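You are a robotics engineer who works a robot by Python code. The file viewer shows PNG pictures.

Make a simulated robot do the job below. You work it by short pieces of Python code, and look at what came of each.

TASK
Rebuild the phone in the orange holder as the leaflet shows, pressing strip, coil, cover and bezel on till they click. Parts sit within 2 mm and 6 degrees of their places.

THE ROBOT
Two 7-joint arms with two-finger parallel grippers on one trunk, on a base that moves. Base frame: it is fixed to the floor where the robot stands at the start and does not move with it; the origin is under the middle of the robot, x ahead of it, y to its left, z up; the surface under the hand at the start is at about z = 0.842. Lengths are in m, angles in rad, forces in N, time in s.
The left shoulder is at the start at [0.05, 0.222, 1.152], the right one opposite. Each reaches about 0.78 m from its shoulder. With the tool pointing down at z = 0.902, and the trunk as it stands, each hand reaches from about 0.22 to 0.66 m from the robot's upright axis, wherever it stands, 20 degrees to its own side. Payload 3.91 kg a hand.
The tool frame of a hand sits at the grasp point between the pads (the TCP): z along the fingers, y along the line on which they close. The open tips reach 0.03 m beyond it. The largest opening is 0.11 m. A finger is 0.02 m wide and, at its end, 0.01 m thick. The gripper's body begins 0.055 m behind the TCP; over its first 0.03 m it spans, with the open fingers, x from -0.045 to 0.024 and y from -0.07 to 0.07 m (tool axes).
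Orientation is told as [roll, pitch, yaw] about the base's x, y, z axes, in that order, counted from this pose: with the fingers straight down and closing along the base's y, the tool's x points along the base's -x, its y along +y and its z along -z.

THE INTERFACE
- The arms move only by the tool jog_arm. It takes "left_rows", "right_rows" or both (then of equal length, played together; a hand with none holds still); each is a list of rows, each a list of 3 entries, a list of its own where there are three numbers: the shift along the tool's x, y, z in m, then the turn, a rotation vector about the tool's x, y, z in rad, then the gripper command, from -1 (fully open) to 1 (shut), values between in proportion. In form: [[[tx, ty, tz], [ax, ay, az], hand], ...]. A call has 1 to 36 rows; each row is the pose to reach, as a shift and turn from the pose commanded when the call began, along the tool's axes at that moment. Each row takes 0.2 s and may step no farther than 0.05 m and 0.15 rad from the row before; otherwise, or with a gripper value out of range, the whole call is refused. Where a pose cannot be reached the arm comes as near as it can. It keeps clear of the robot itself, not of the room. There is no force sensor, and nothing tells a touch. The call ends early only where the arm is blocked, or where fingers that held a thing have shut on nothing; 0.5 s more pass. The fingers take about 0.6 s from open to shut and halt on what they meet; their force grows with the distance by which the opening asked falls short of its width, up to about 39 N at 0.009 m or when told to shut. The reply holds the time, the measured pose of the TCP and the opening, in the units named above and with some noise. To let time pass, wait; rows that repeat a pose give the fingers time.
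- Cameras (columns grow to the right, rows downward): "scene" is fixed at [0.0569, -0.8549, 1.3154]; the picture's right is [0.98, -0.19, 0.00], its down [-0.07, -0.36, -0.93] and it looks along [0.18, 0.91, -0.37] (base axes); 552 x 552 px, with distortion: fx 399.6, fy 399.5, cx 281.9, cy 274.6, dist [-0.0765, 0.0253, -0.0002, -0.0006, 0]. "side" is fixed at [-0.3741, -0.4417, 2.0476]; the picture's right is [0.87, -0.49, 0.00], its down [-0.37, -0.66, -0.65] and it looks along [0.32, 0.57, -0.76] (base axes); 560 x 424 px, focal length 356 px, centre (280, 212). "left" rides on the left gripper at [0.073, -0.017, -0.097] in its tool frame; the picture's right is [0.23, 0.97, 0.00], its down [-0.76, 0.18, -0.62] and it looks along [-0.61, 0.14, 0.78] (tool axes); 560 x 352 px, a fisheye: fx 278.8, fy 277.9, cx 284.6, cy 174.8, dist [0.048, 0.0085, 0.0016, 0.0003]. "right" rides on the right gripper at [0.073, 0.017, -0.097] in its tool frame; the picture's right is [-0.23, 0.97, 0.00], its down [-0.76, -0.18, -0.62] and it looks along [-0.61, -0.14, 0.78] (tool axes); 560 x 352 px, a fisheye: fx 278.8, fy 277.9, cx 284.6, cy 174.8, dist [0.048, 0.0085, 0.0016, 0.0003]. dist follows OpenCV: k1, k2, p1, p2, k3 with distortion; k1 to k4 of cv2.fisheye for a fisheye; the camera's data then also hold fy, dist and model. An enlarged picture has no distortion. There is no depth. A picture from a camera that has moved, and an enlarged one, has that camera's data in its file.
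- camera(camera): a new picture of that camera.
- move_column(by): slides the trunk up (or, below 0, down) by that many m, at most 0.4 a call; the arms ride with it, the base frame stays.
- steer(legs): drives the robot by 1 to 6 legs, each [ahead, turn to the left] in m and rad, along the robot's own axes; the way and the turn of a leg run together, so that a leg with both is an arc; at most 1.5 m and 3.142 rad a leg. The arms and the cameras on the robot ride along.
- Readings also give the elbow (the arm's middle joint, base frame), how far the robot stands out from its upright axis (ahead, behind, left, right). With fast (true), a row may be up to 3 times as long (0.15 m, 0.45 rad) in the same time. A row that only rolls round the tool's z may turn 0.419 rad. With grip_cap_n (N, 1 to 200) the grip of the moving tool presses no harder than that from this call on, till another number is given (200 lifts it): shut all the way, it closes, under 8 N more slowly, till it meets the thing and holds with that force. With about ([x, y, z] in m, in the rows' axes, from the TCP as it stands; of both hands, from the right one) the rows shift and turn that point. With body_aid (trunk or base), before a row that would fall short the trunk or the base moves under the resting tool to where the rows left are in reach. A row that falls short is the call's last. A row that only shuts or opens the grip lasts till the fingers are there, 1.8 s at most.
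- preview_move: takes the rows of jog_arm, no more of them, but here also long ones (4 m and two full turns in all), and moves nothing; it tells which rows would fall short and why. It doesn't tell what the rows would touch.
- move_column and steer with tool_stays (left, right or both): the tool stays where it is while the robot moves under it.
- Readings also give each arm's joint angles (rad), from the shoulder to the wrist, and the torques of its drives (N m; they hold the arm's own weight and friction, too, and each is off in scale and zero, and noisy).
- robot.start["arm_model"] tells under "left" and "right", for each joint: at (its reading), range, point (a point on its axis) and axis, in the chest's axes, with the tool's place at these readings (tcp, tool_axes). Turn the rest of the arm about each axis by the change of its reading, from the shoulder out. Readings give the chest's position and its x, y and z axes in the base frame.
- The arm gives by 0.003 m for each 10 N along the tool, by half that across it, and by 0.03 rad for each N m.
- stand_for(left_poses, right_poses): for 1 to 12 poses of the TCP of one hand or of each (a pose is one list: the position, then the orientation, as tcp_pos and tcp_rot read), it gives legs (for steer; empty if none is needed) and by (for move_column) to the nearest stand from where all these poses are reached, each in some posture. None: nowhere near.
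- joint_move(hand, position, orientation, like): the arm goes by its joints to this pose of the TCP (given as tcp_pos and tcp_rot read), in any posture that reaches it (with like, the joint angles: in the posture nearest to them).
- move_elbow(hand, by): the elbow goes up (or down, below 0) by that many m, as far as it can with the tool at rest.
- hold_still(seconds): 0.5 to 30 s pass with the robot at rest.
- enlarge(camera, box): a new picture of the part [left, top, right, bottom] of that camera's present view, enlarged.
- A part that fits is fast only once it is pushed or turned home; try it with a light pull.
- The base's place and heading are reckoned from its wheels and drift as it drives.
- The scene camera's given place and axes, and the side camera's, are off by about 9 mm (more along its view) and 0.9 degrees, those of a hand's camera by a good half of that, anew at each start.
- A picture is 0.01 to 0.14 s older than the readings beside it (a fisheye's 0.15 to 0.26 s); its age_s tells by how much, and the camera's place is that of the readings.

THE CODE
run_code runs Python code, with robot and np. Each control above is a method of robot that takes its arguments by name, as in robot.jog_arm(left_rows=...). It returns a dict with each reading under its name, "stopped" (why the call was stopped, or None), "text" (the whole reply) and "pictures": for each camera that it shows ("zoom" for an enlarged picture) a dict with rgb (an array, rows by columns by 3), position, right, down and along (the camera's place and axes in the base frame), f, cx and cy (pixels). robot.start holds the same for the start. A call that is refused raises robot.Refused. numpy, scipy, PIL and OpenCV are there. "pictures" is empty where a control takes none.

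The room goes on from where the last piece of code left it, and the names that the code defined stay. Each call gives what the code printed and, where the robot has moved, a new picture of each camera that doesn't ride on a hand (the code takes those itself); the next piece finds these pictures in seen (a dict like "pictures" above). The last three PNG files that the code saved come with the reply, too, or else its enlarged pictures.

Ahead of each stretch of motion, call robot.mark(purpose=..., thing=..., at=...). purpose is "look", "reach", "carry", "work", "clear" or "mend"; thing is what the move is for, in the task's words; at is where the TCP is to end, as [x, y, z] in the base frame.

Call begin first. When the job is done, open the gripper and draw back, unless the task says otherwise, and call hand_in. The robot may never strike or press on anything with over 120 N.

Request:
begin()

```text
The code runs in /workdir/runs/start0.
t: 0.0
left_tcp_pos: [0.3024, 0.162, 1.191]
left_tcp_rot: [0.003, 0.0, 0.0]
left_grip_width: 0.1099
left_joint angles: [2.356, 0.806, -1.627, 2.021, 2.292, -1.782, 1.279]
left_joint torques: [7.84, -2.0, 3.78, -3.68, 0.02, 0.02, -0.01]
left_elbow: [0.2077, 0.4256, 1.307]
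right_tcp_pos: [0.391, -0.099, 1.1086]
right_tcp_rot: [0.0, 0.0, 0.001]
right_grip_width: 0.1101
right_joint angles: [1.712, 0.536, -1.246, 1.82, -1.342, 1.92, -1.794]
right_joint torques: [12.39, -0.59, 4.65, -1.51, 0.17, -0.07, -0.11]
right_elbow: [0.3133, -0.3604, 1.197]
trunk travel left (down, up): [-0.394, 0.088]
robot x, y, heading: [0.0014, 0.0019, 0.003]
stands out: [0.436, 0.293, 0.483, 0.423]
chest position: [0.0003, 0.0007, 1.1523]
chest axes: [[1.0, 0.0, 0.0], [0.0, 1.0, 0.0], [0.0, 0.0, 1.0]]
at 0 s; pictures: scene, side
```

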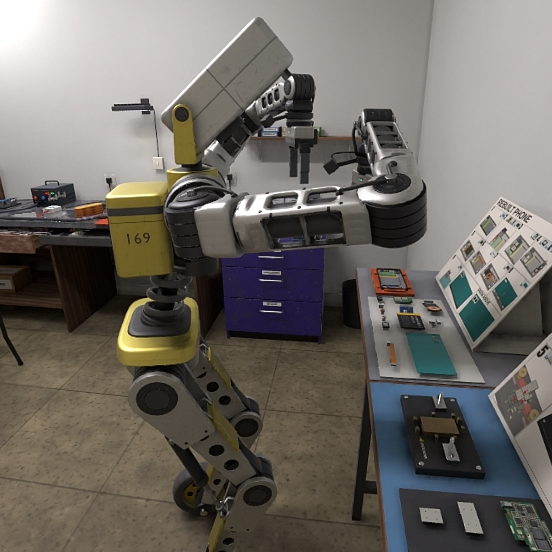

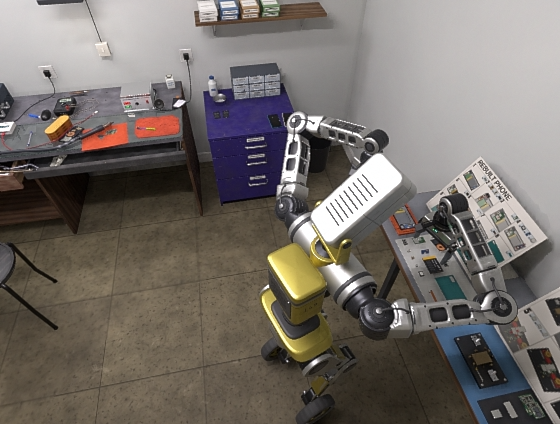

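```python
from PIL import Image
import json
def save(p,name,scale=1):
    im=Image.fromarray(p['rgb'])
    if scale!=1: im=im.resize((int(im.width*scale),int(im.height*scale)),Image.LANCZOS)
    im.save(name)
r=robot.enlarge(camera='scene',box=[430,190,552,350]); save(r['pictures']['zoom'],'a.png'); print(r['text'])
r=robot.camera(camera='left'); save(r['pictures']['left'],'b.png',2)
r=robot.camera(camera='right'); save(r['pictures']['right'],'c.png',2)
print({k:v for k,v in r['pictures']['right'].items() if k!='rgb'})
print(robot.start['arm_model'])
print(robot.start.keys())
```

```text
3.33 times; it has an f, cx and cy of its own
{'position': array([ 0.3184, -0.0837,  1.2067]), 'right': array([2.272e-01, 9.739e-01, 7.000e-04]), 'down': array([ 0.7616, -0.178 ,  0.6231]), 'along': array([ 0.607 , -0.1411, -0.7821]), 'f': 278.8, 'cx': 284.6, 'cy': 174.8, 'fy': 277.9, 'dist': array([0.048 , 0.0085, 0.0016, 0.0003]), 'model': 'fisheye', 'age_s': 0.216}
{'left': {'at': [2.35567, 0.80634, -1.62717, 2.02109, 2.29144, -1.78181, 1.2788], 'range': [[-1.15192, 2.96706], [-0.40143, 2.56563], [-2.56563, 2.56563], [0.03491, 2.51327], [-2.86234, 2.86234], [-2.00713, 2.00713], [-3.00197, 3.00197]], 'point': [[0.05, 0.1578, 0.0], [0.05, 0.2222, 0.0], [0.0937, 0.2867, 0.0437], [0.2067, 0.4232, 0.155], [0.2463, 0.3439, 0.1872], [0.3015, 0.1605, 0.2283], [0.3014, 0.1605, 0.1733]], 'axis': [[0.0, -1.0, 0.0], [-0.7068, 0.0, 0.7075], [-0.4897, -0.7218, -0.4892], [0.6768, 0.039, -0.7351], [-0.2817, 0.9363, -0.2097], [-0.9576, -0.288, 0.0006], [0.0005, 0.0004, 1.0]], 'slides': [False, False, False, False, False, False, False], 'tcp': [0.3014, 0.1605, 0.0383], 'tool_axes': [[-1.0, -0.0001, 0.0005], [-0.0001, 1.0, -0.0004], [-0.0005, -0.0004, -1.0]]}, 'right': {'at': [1.71287, 0.53547, -1.24582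, 1.82038, -1.34181, 1.92021, -1.79507], 'range': [[-1.15192, 2.96706], [-0.40143, 2.56563], [-2.56563, 2.56563], [0.03491, 2.51327], [-2.86234, 2.86234], [-2.00713, 2.00713], [-3.00197, 3.00197]], 'point': [[0.05, -0.1578, 0.0], [0.05, -0.2222, 0.0], [0.126, -0.2678, 0.0109], [0.312, -0.3578, 0.0439], [0.35, -0.2792, 0.0797], [0.3911, -0.0999, 0.1468], [0.391, -0.0999, 0.0918]], 'axis': [[0.0, -1.0, 0.0], [0.1415, 0.0, -0.9899], [0.8514, -0.5102, 0.1217], [-0.2954, -0.2746, 0.9151], [0.2097, 0.9158, 0.3425], [-0.9748, 0.223, 0.0003], [-0.0003, 0.0002, -1.0]], 'slides': [False, False, False, False, False, False, False], 'tcp': [0.391, -0.0998, -0.0432], 'tool_axes': [[-1.0, 0.0007, 0.0003], [0.0007, 1.0, 0.0002], [-0.0003, 0.0002, -1.0]]}}
dict_keys(['stopped', 'text', 't', 'left_tcp_pos', 'left_tcp_rot', 'left_grip_width', 'left_joint angles', 'left_joint torques', 'left_elbow', 'right_tcp_pos', 'right_tcp_rot', 'right_grip_width', 'right_joint angles', 'right_joint torques', 'right_elbow', 'trunk travel left (down, up)', 'robot x, y, heading', 'stands out', 'chest position', 'chest axes', 'pictures', 'arm_model'])
at 0 s; pictures: a.png, b.png, c.png
```

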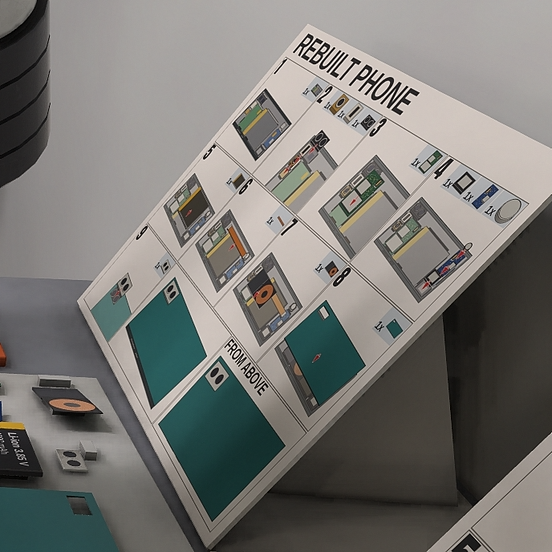

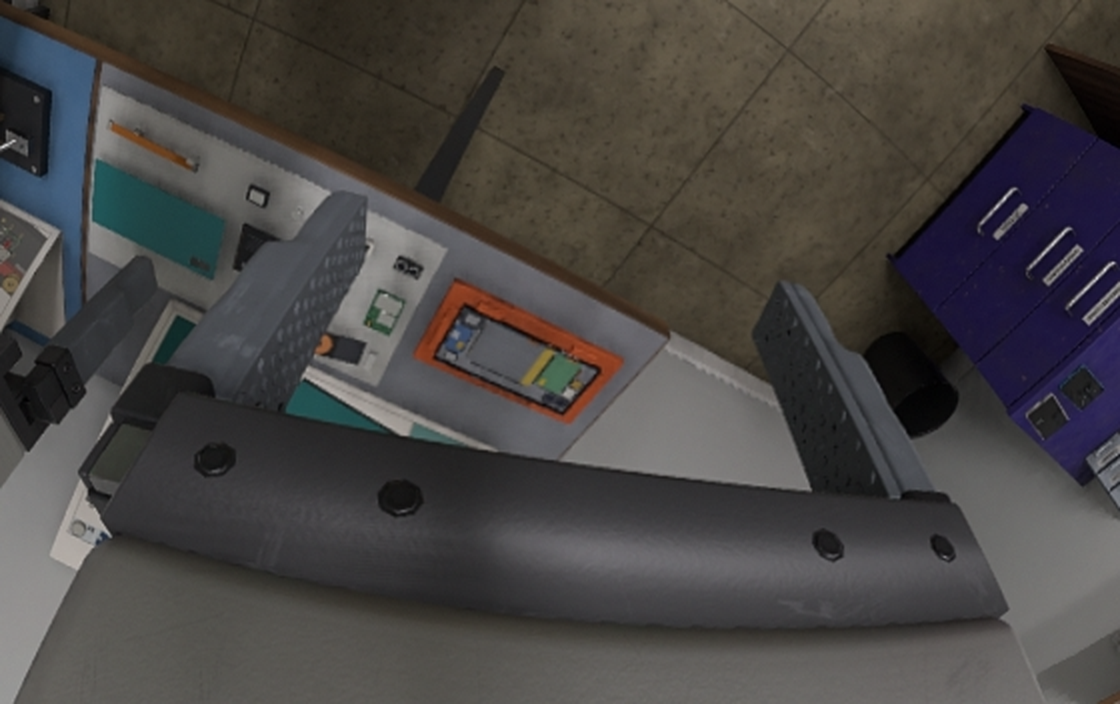

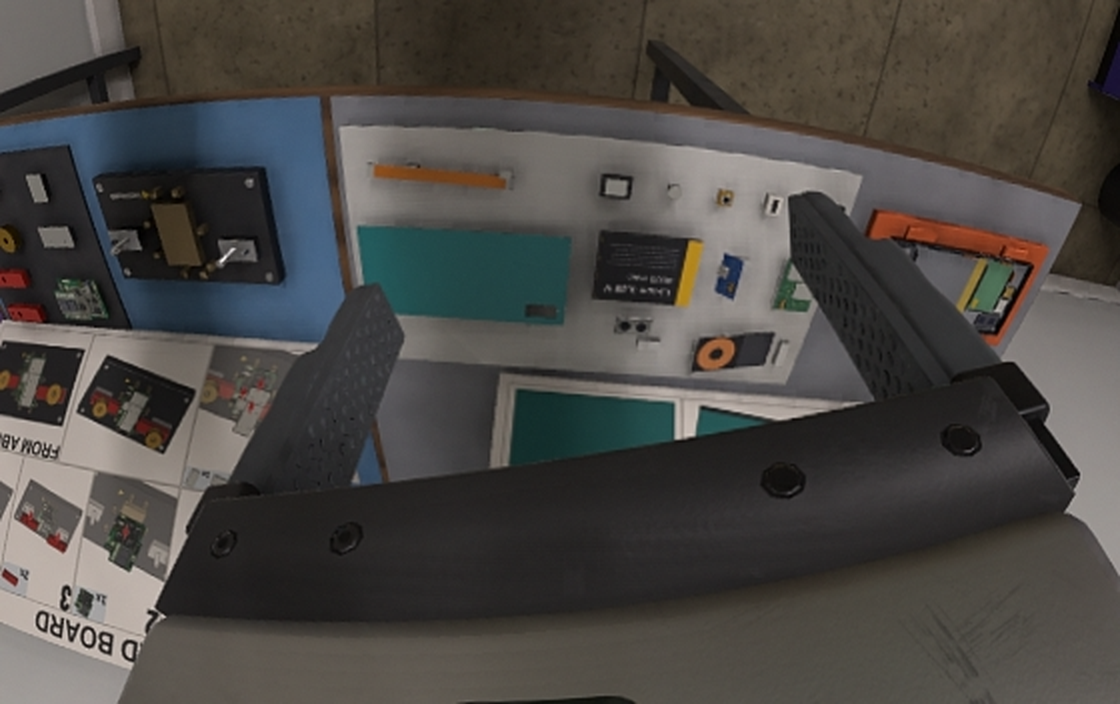

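```python
import cv2
def zoom(cam,box):
    r=robot.enlarge(camera=cam,box=box); return r['pictures']['zoom']
Z={}
Z['l1']=zoom('scene',[460,192,552,284]); save(Z['l1'],'a.png',2)
Z['l2']=zoom('scene',[432,230,524,322]); save(Z['l2'],'b.png',2)
Z['l3']=zoom('side',[450,152,543,222]); save(Z['l3'],'c.png',2)
print({k:v for k,v in Z['l1'].items() if k!='rgb'}, Z['l1']['rgb'].shape, Z['l3']['rgb'].shape)
```

```text
{'position': array([ 0.0569, -0.8549,  1.3154]), 'right': array([ 0.9817, -0.1906,  0.    ]), 'down': array([-0.0697, -0.359 , -0.9307]), 'along': array([ 0.1774,  0.9137, -0.3657]), 'f': 2229.4, 'cx': -1009.4, 'cy': 487.3, 'age_s': 0.091} (552, 552, 3) (424, 560, 3)
at 0 s; pictures: a.png, b.png, c.png
```

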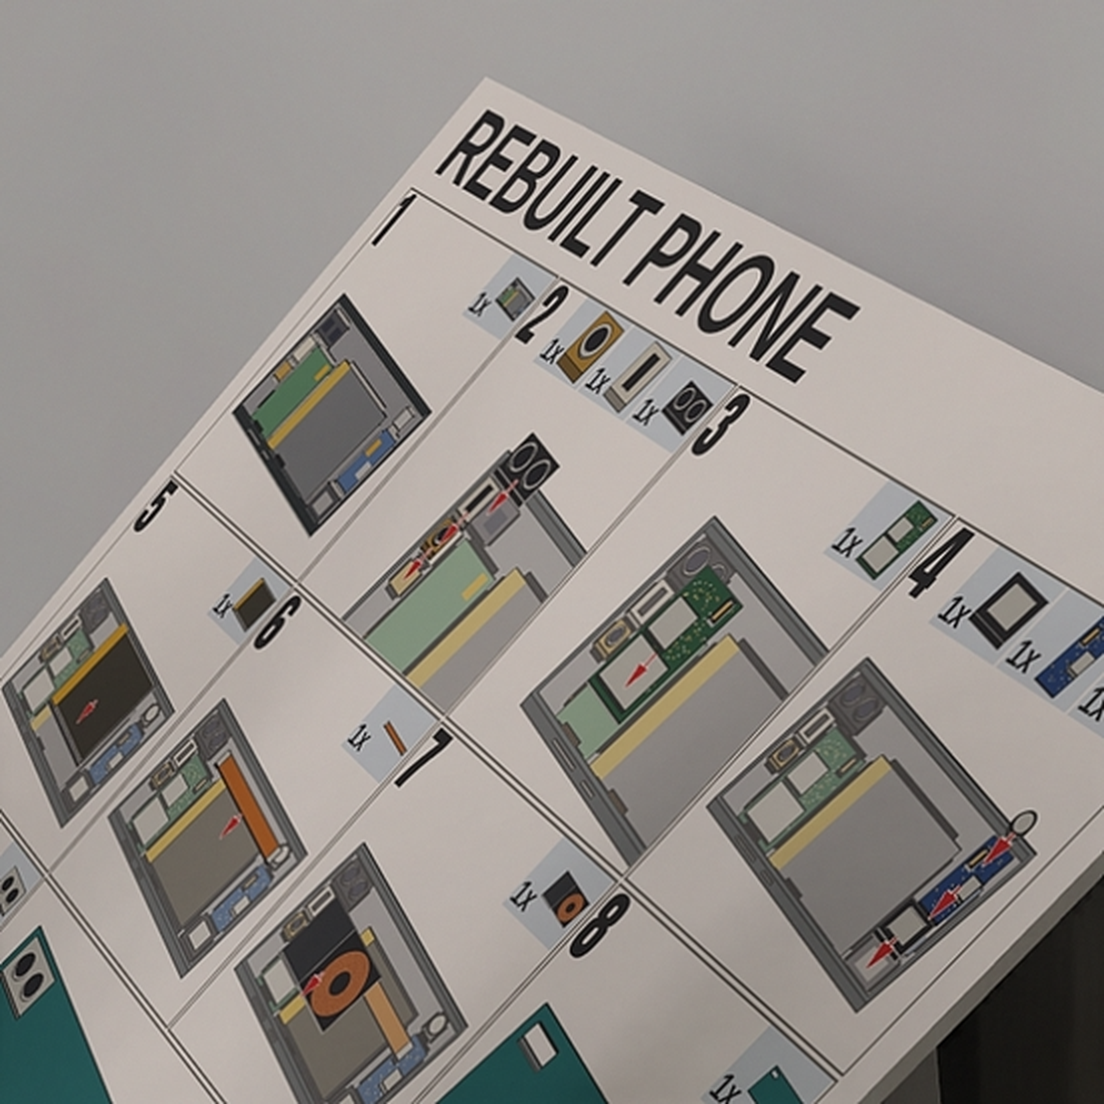

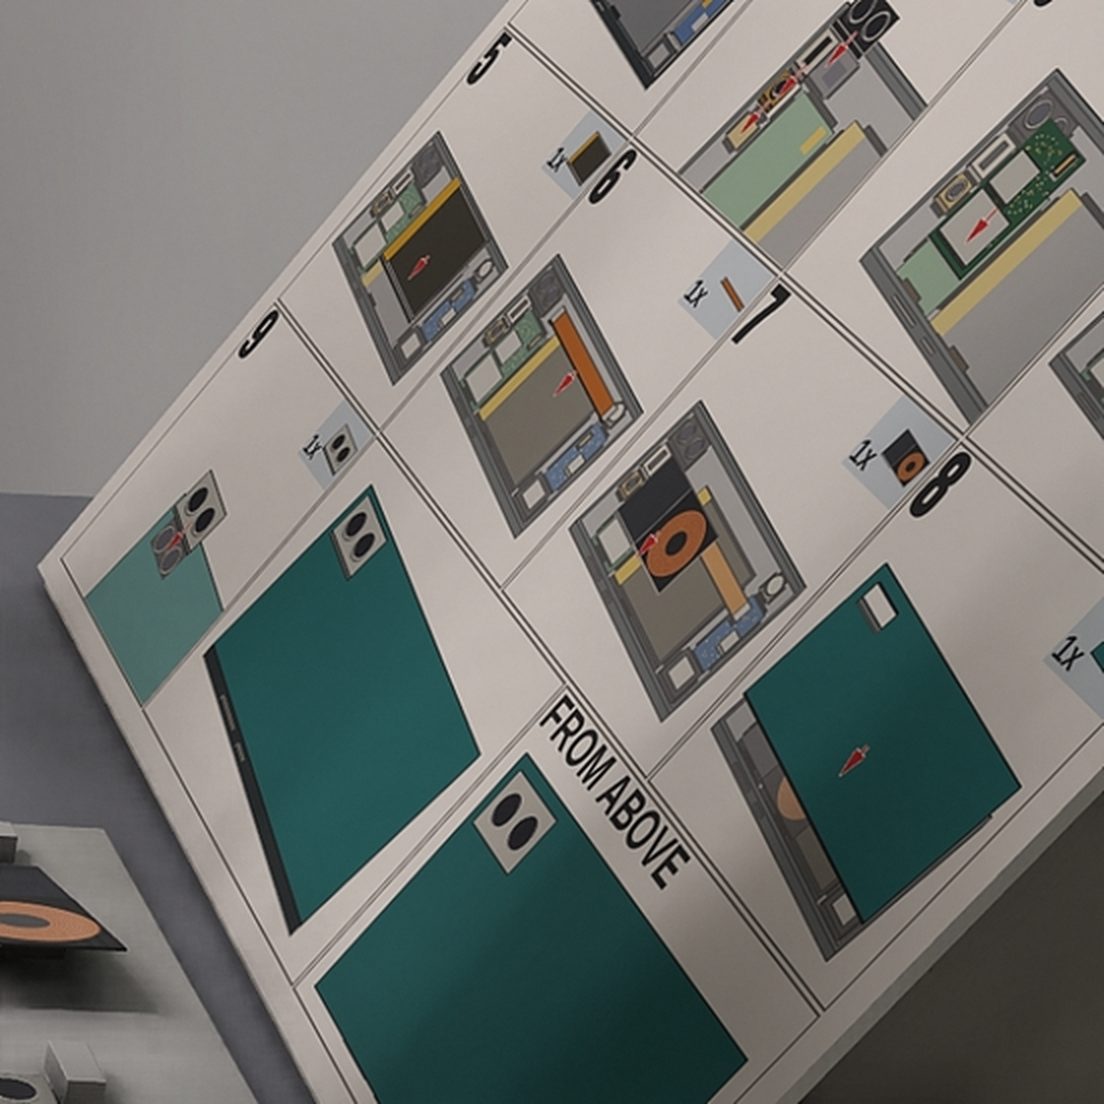

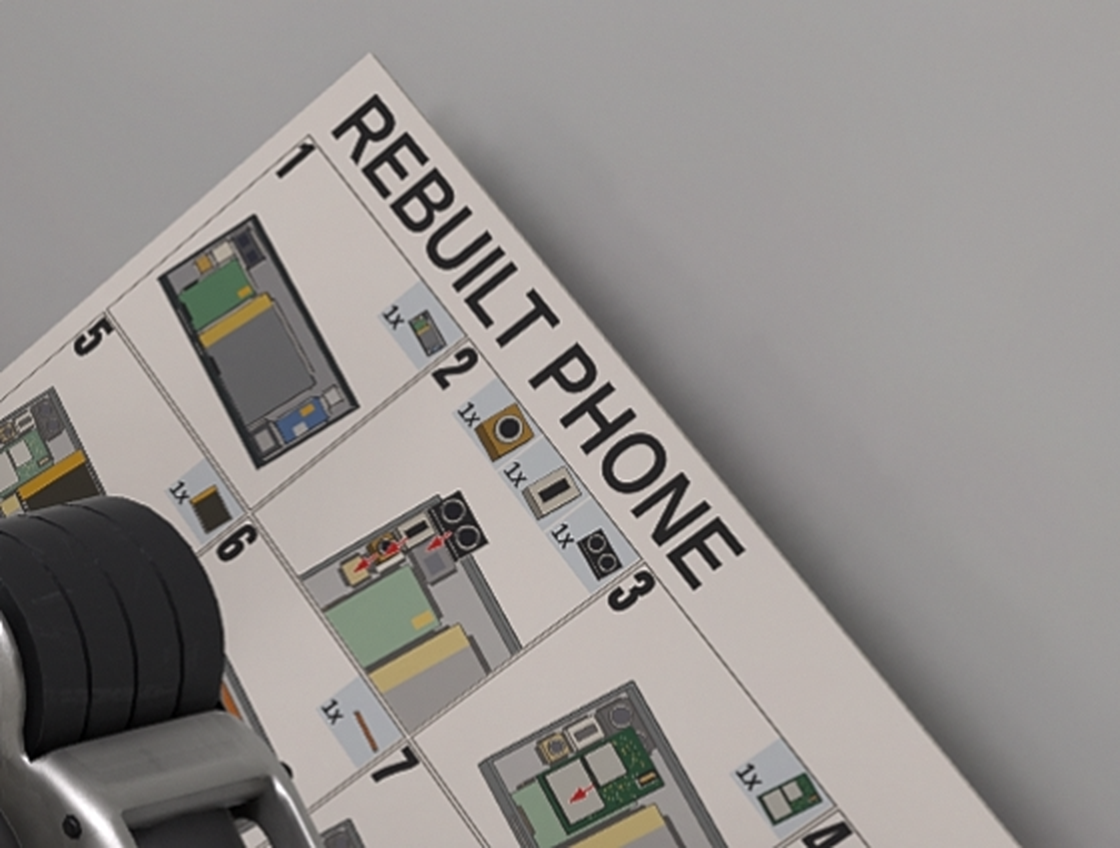

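```python
def norm_xy(p,uv): 
    uv=np.asarray(uv,float); return (uv-[p['cx'],p['cy']])/p['f']
src=norm_xy(Z['l1'],np.array([[412,188],[174,473],[955,517],[623,873]])/2)
W=520;Hh=520
dst=np.array([[0,0],[0,Hh],[3*W,0],[3*W,Hh]],float)+[20,20]
Hn=cv2.getPerspectiveTransform(src.astype('f'),dst.astype('f'))
acc=np.zeros((3*Hh+60,4*W+60,3));wt=np.zeros(acc.shape[:2])
for box in ([460,192,552,284],[432,230,524,322],[432,262,524,354],[460,230,552,322],[460,210,552,302],[445,200,537,292]):
    p=zoom('scene',box)
    K=np.array([[p['f'],0,p['cx']],[0,p['f'],p['cy']],[0,0,1]])
    M=Hn@np.linalg.inv(K)
    im=cv2.warpPerspective(p['rgb'],M,acc.shape[1::-1],flags=cv2.INTER_CUBIC)
    m=cv2.warpPerspective(np.pad(np.ones((540,540)),6),M,acc.shape[1::-1])
    acc+=im*m[...,None];wt+=m
leaf=(acc/np.maximum(wt,1e-3)[...,None]*1.3).clip(0,255).astype('uint8')
Image.fromarray(leaf[:560,:1080]).resize((1620,840),Image.LANCZOS).save('a.png');Image.fromarray(leaf[:560,1040:]).resize((1650,840),Image.LANCZOS).save('b.png');Image.fromarray(leaf[520:1080]).save('c.png')
Image.fromarray(leaf).save('leaf.jpg')
```

```text
at 0 s; pictures: a.png, b.png
```

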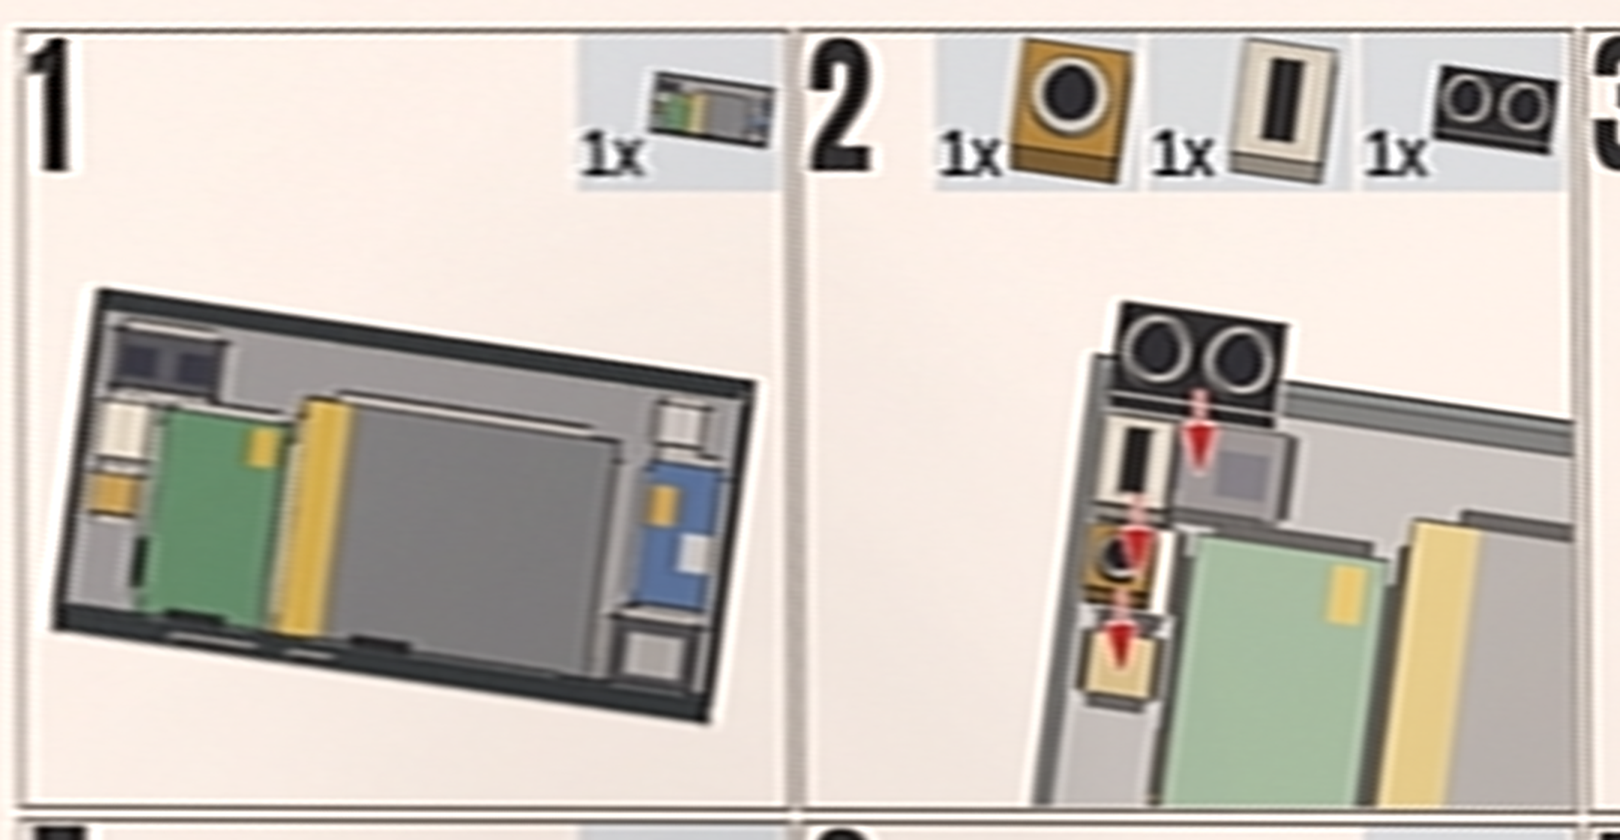

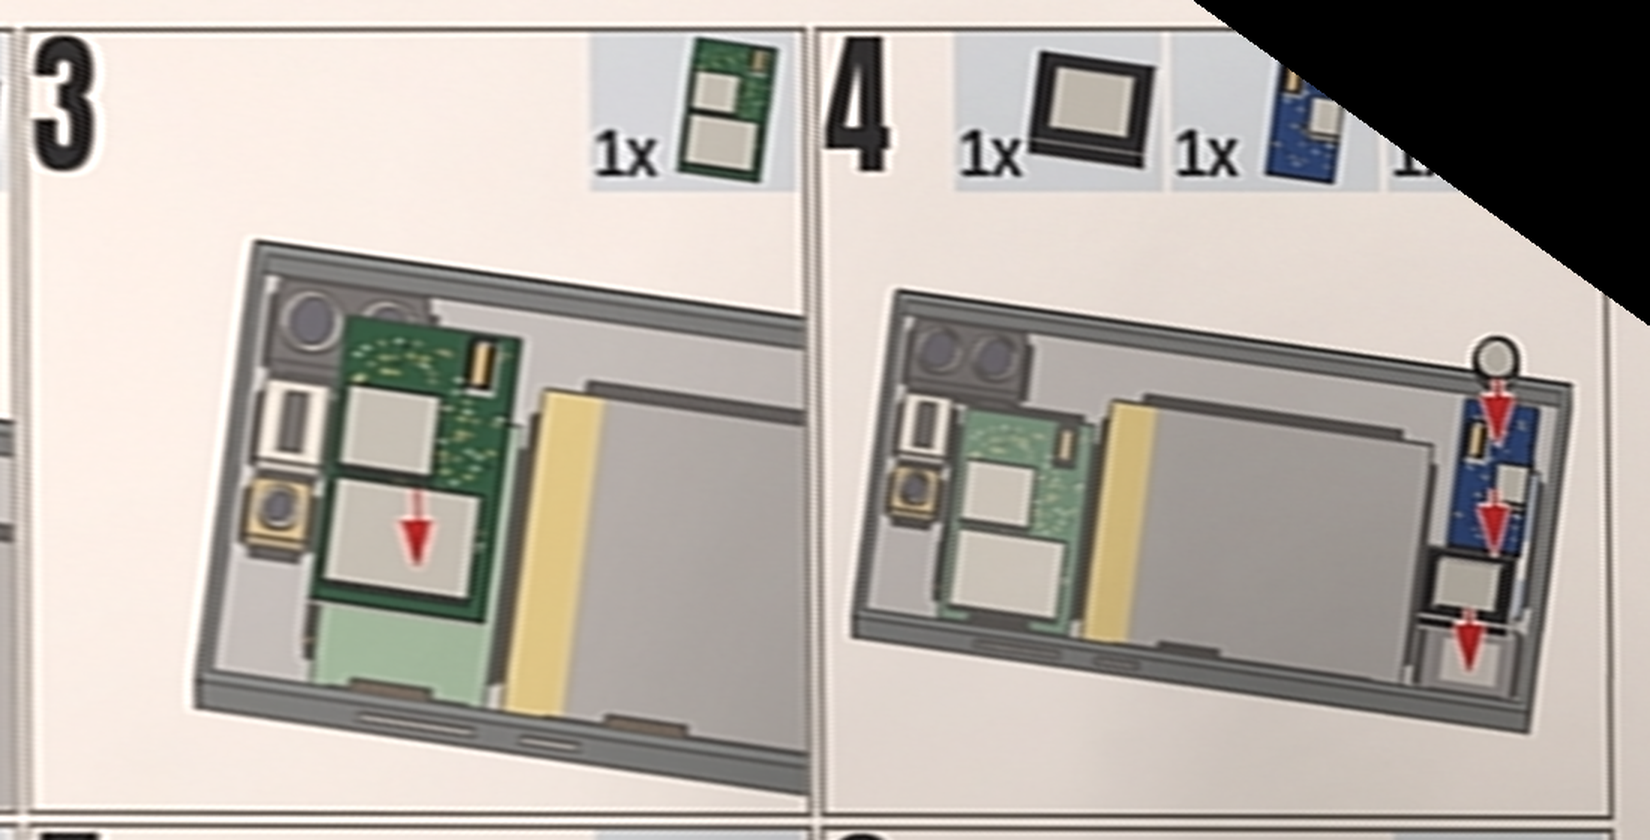

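```python
Image.fromarray(leaf[530:1090,:1080]).resize((1620,840),Image.LANCZOS).save('a.png');Image.fromarray(leaf[530:1090,1040:]).resize((1650,840),Image.LANCZOS).save('b.png');Image.fromarray(leaf[1060:]).resize((1605,420),Image.LANCZOS).save('c.png')
```

```text
at 0 s; pictures: a.png, b.png, c.png
```

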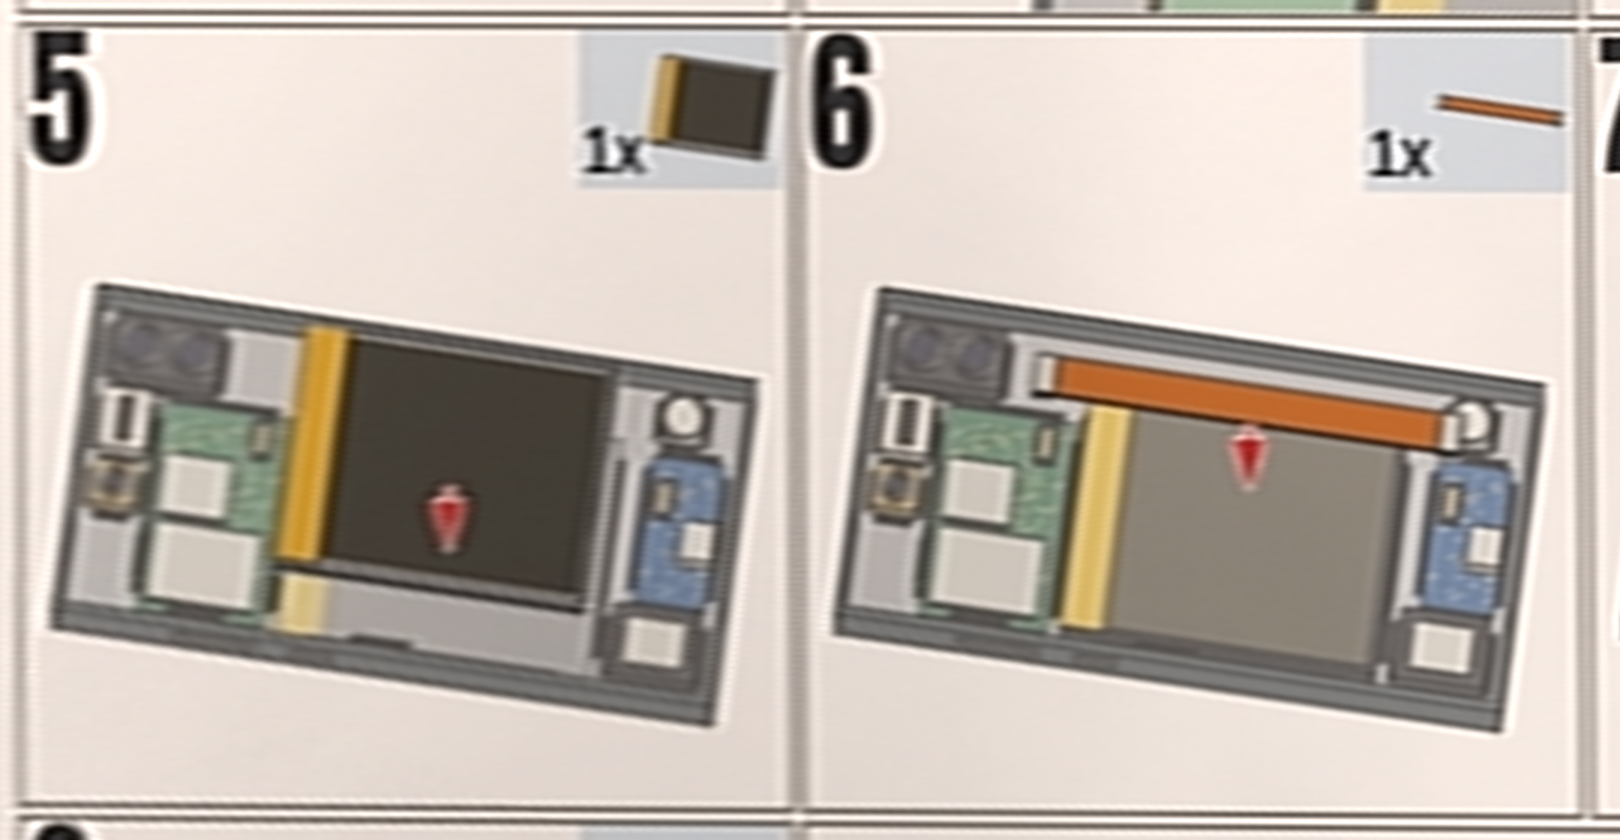

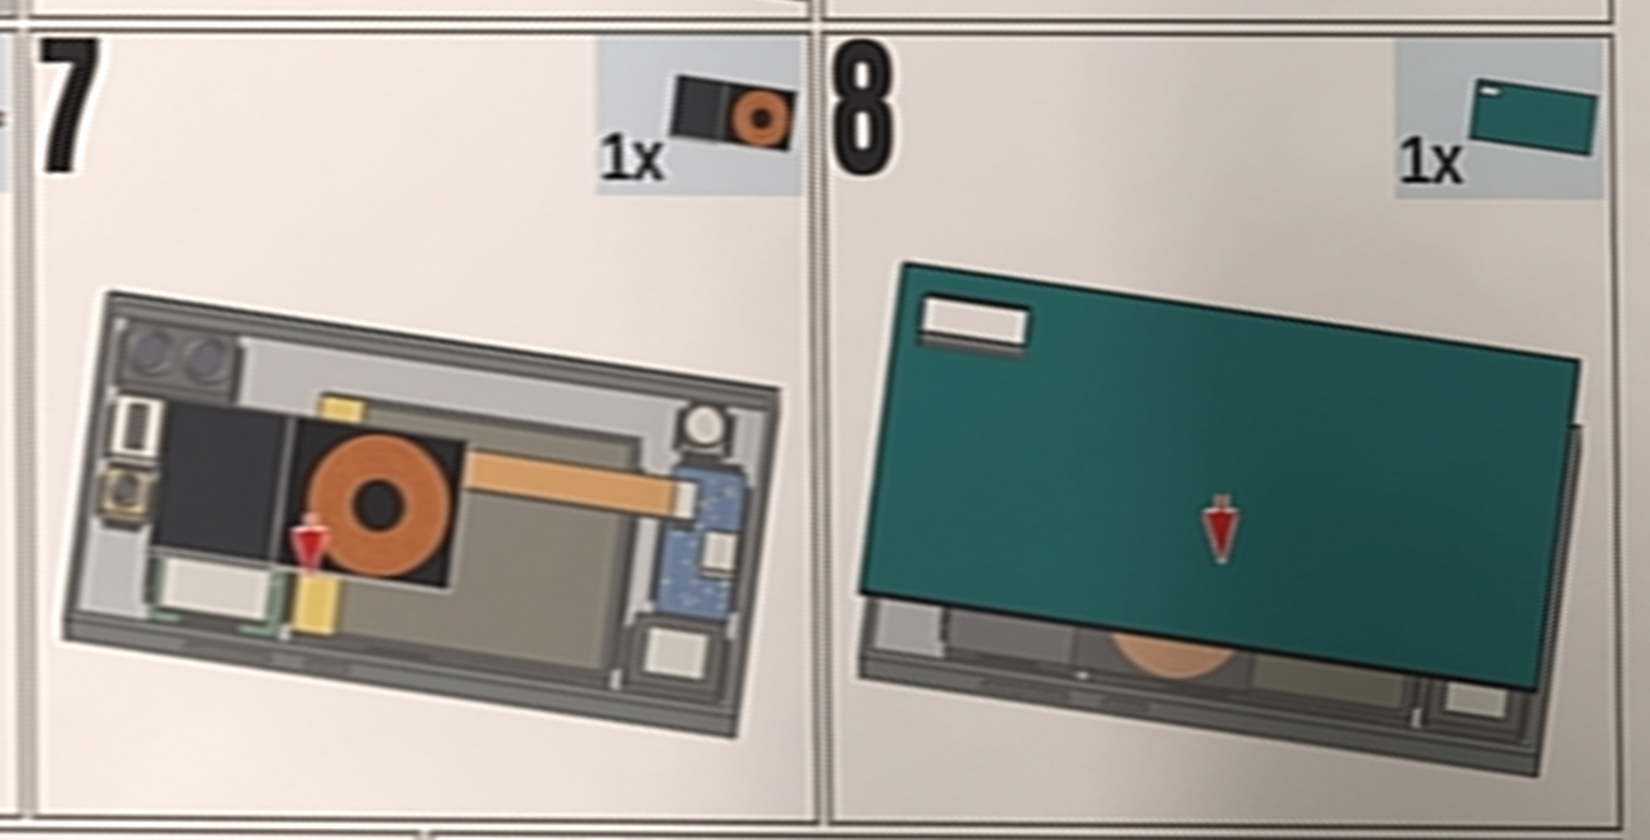

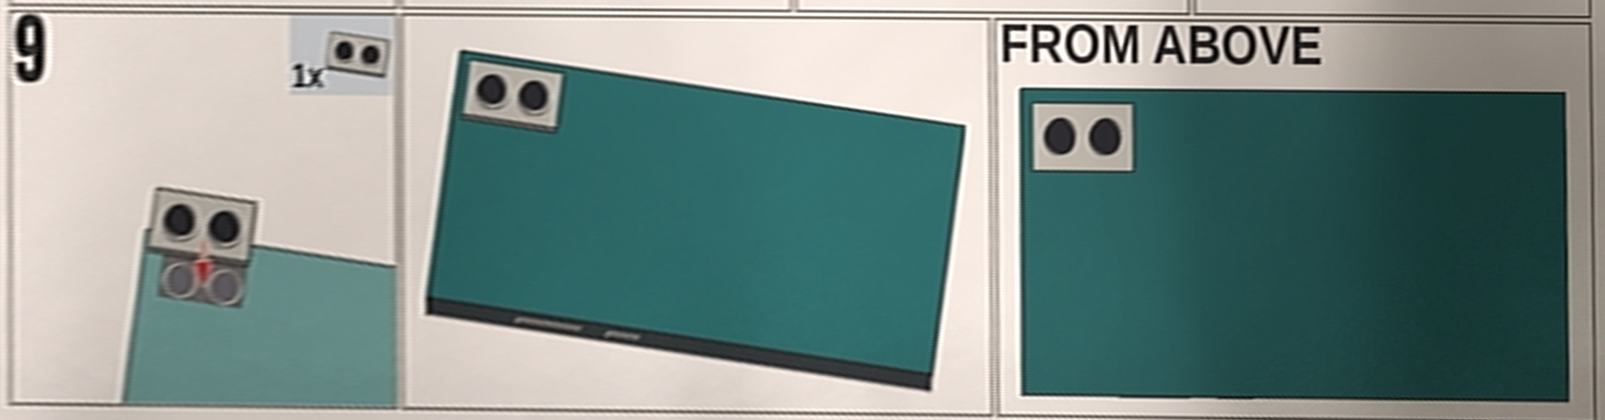

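```python
Z['s1']=zoom('scene',[362,255,432,325]); save(Z['s1'],'a.png',2)
Z['s2']=zoom('scene',[370,280,450,360]); save(Z['s2'],'b.png',2)
Z['s3']=zoom('scene',[372,305,464,397]); save(Z['s3'],'c.png',2)
```

```text
at 0 s; pictures: a.png, b.png, c.png
```

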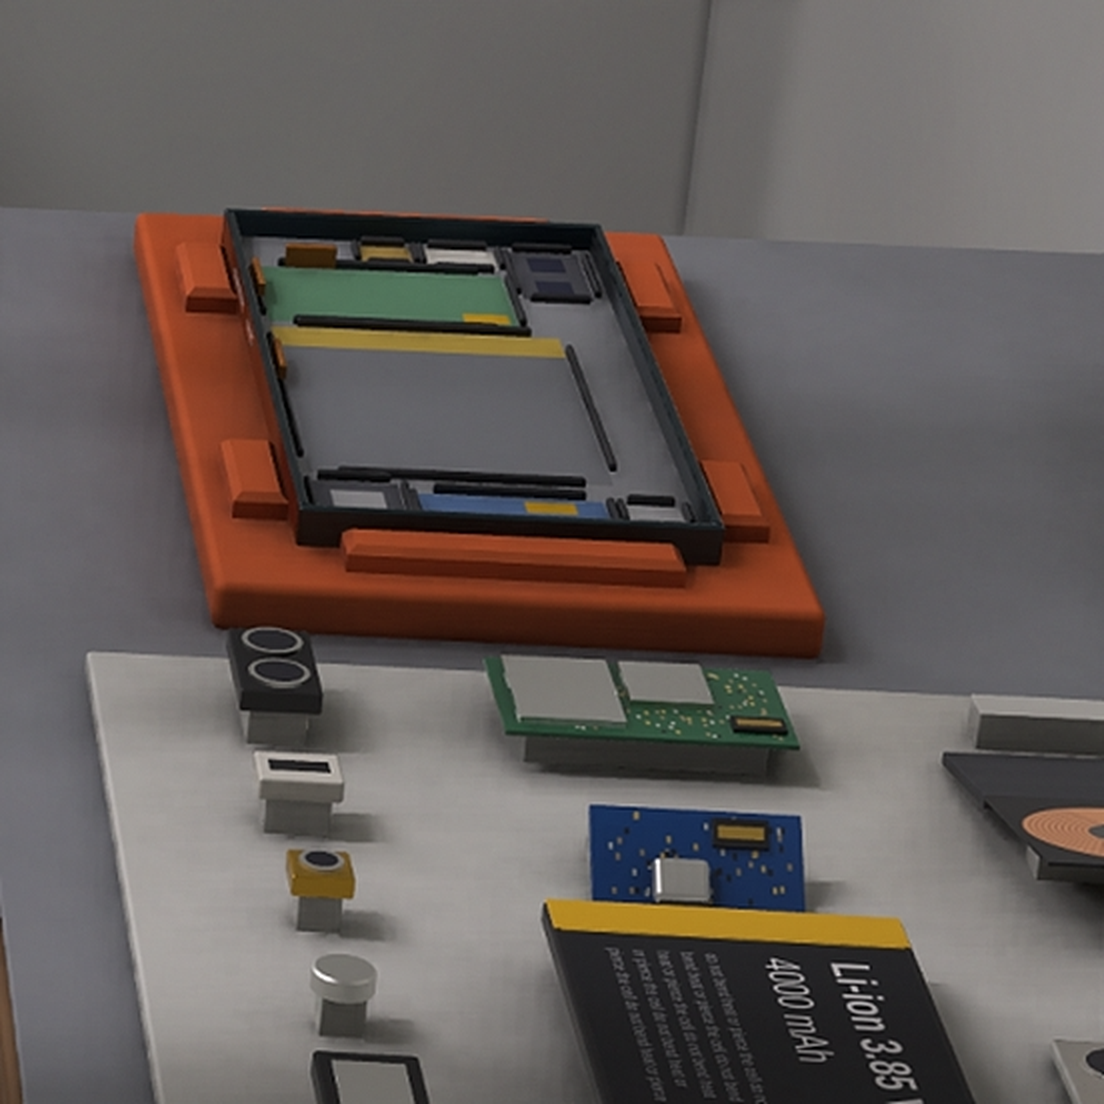

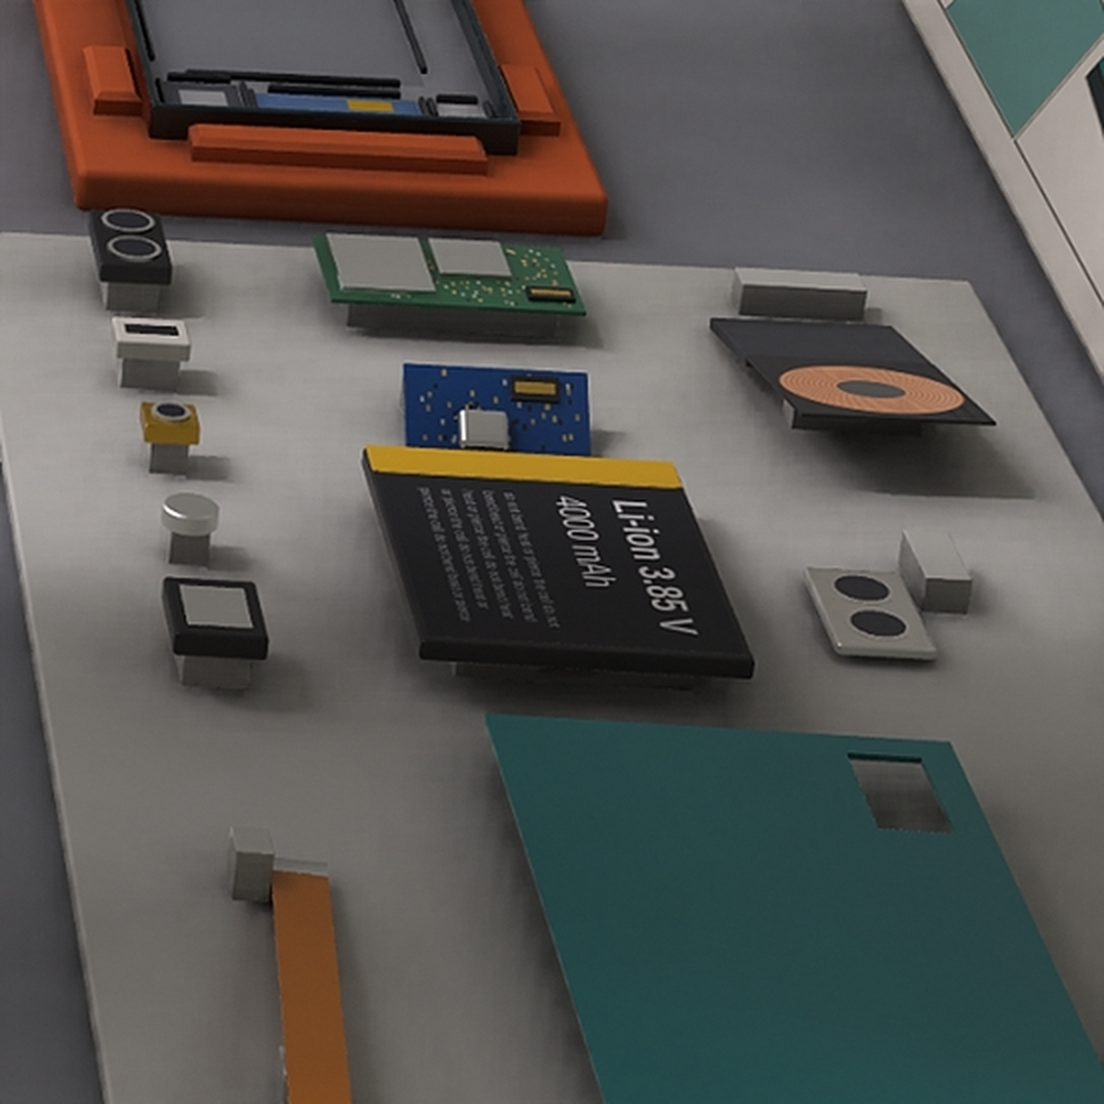

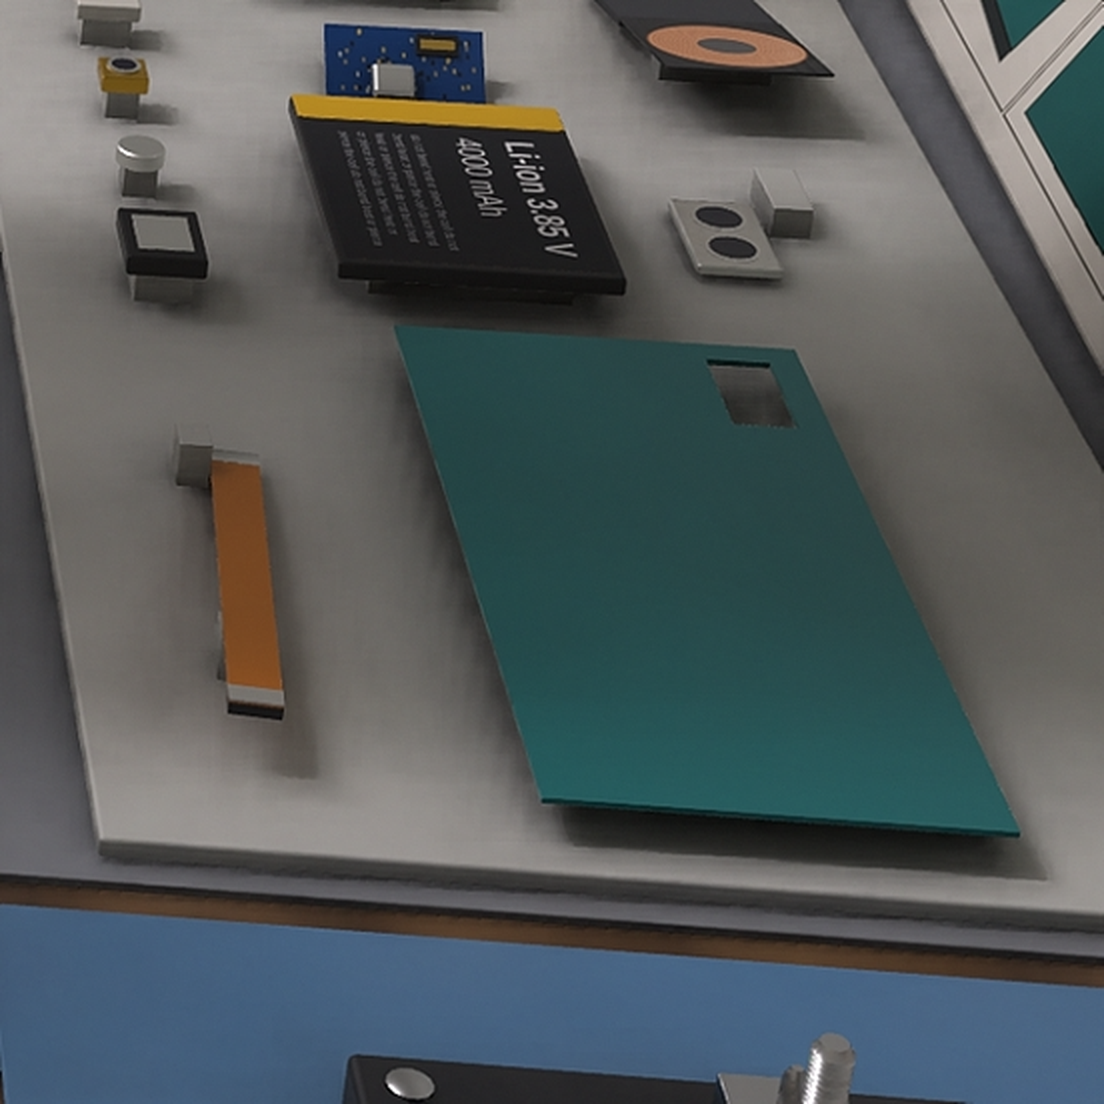

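```python
Z['r1']=zoom('right',[280,70,440,170]); save(Z['r1'],'a.png',2.5)
Z['r2']=zoom('right',[290,115,420,197]); save(Z['r2'],'b.png',2.5)
Z['r3']=zoom('right',[160,65,320,166]); save(Z['r3'],'c.png',2.5)
for k in ('r1','r2','r3'): print({a:v for a,v in Z[k].items() if a!='rgb'})
```

```text
{'position': array([ 0.3184, -0.0837,  1.2067]), 'right': array([2.272e-01, 9.739e-01, 7.000e-04]), 'down': array([ 0.7616, -0.178 ,  0.6231]), 'along': array([ 0.607 , -0.1411, -0.7821]), 'f': 852.1, 'cx': 14.3, 'cy': 471.8, 'age_s': 0.216}
{'position': array([ 0.3184, -0.0837,  1.2067]), 'right': array([2.272e-01, 9.739e-01, 7.000e-04]), 'down': array([ 0.7616, -0.178 ,  0.6231]), 'along': array([ 0.607 , -0.1411, -0.7821]), 'f': 1100.5, 'cx': -21.3, 'cy': 361.4, 'age_s': 0.216}
{'position': array([ 0.3184, -0.0837,  1.2067]), 'right': array([2.272e-01, 9.739e-01, 7.000e-04]), 'down': array([ 0.7616, -0.178 ,  0.6231]), 'along': array([ 0.607 , -0.1411, -0.7821]), 'f': 887.1, 'cx': 441.3, 'cy': 488.9, 'age_s': 0.216}
at 0 s; pictures: a.png, b.png, c.png
```

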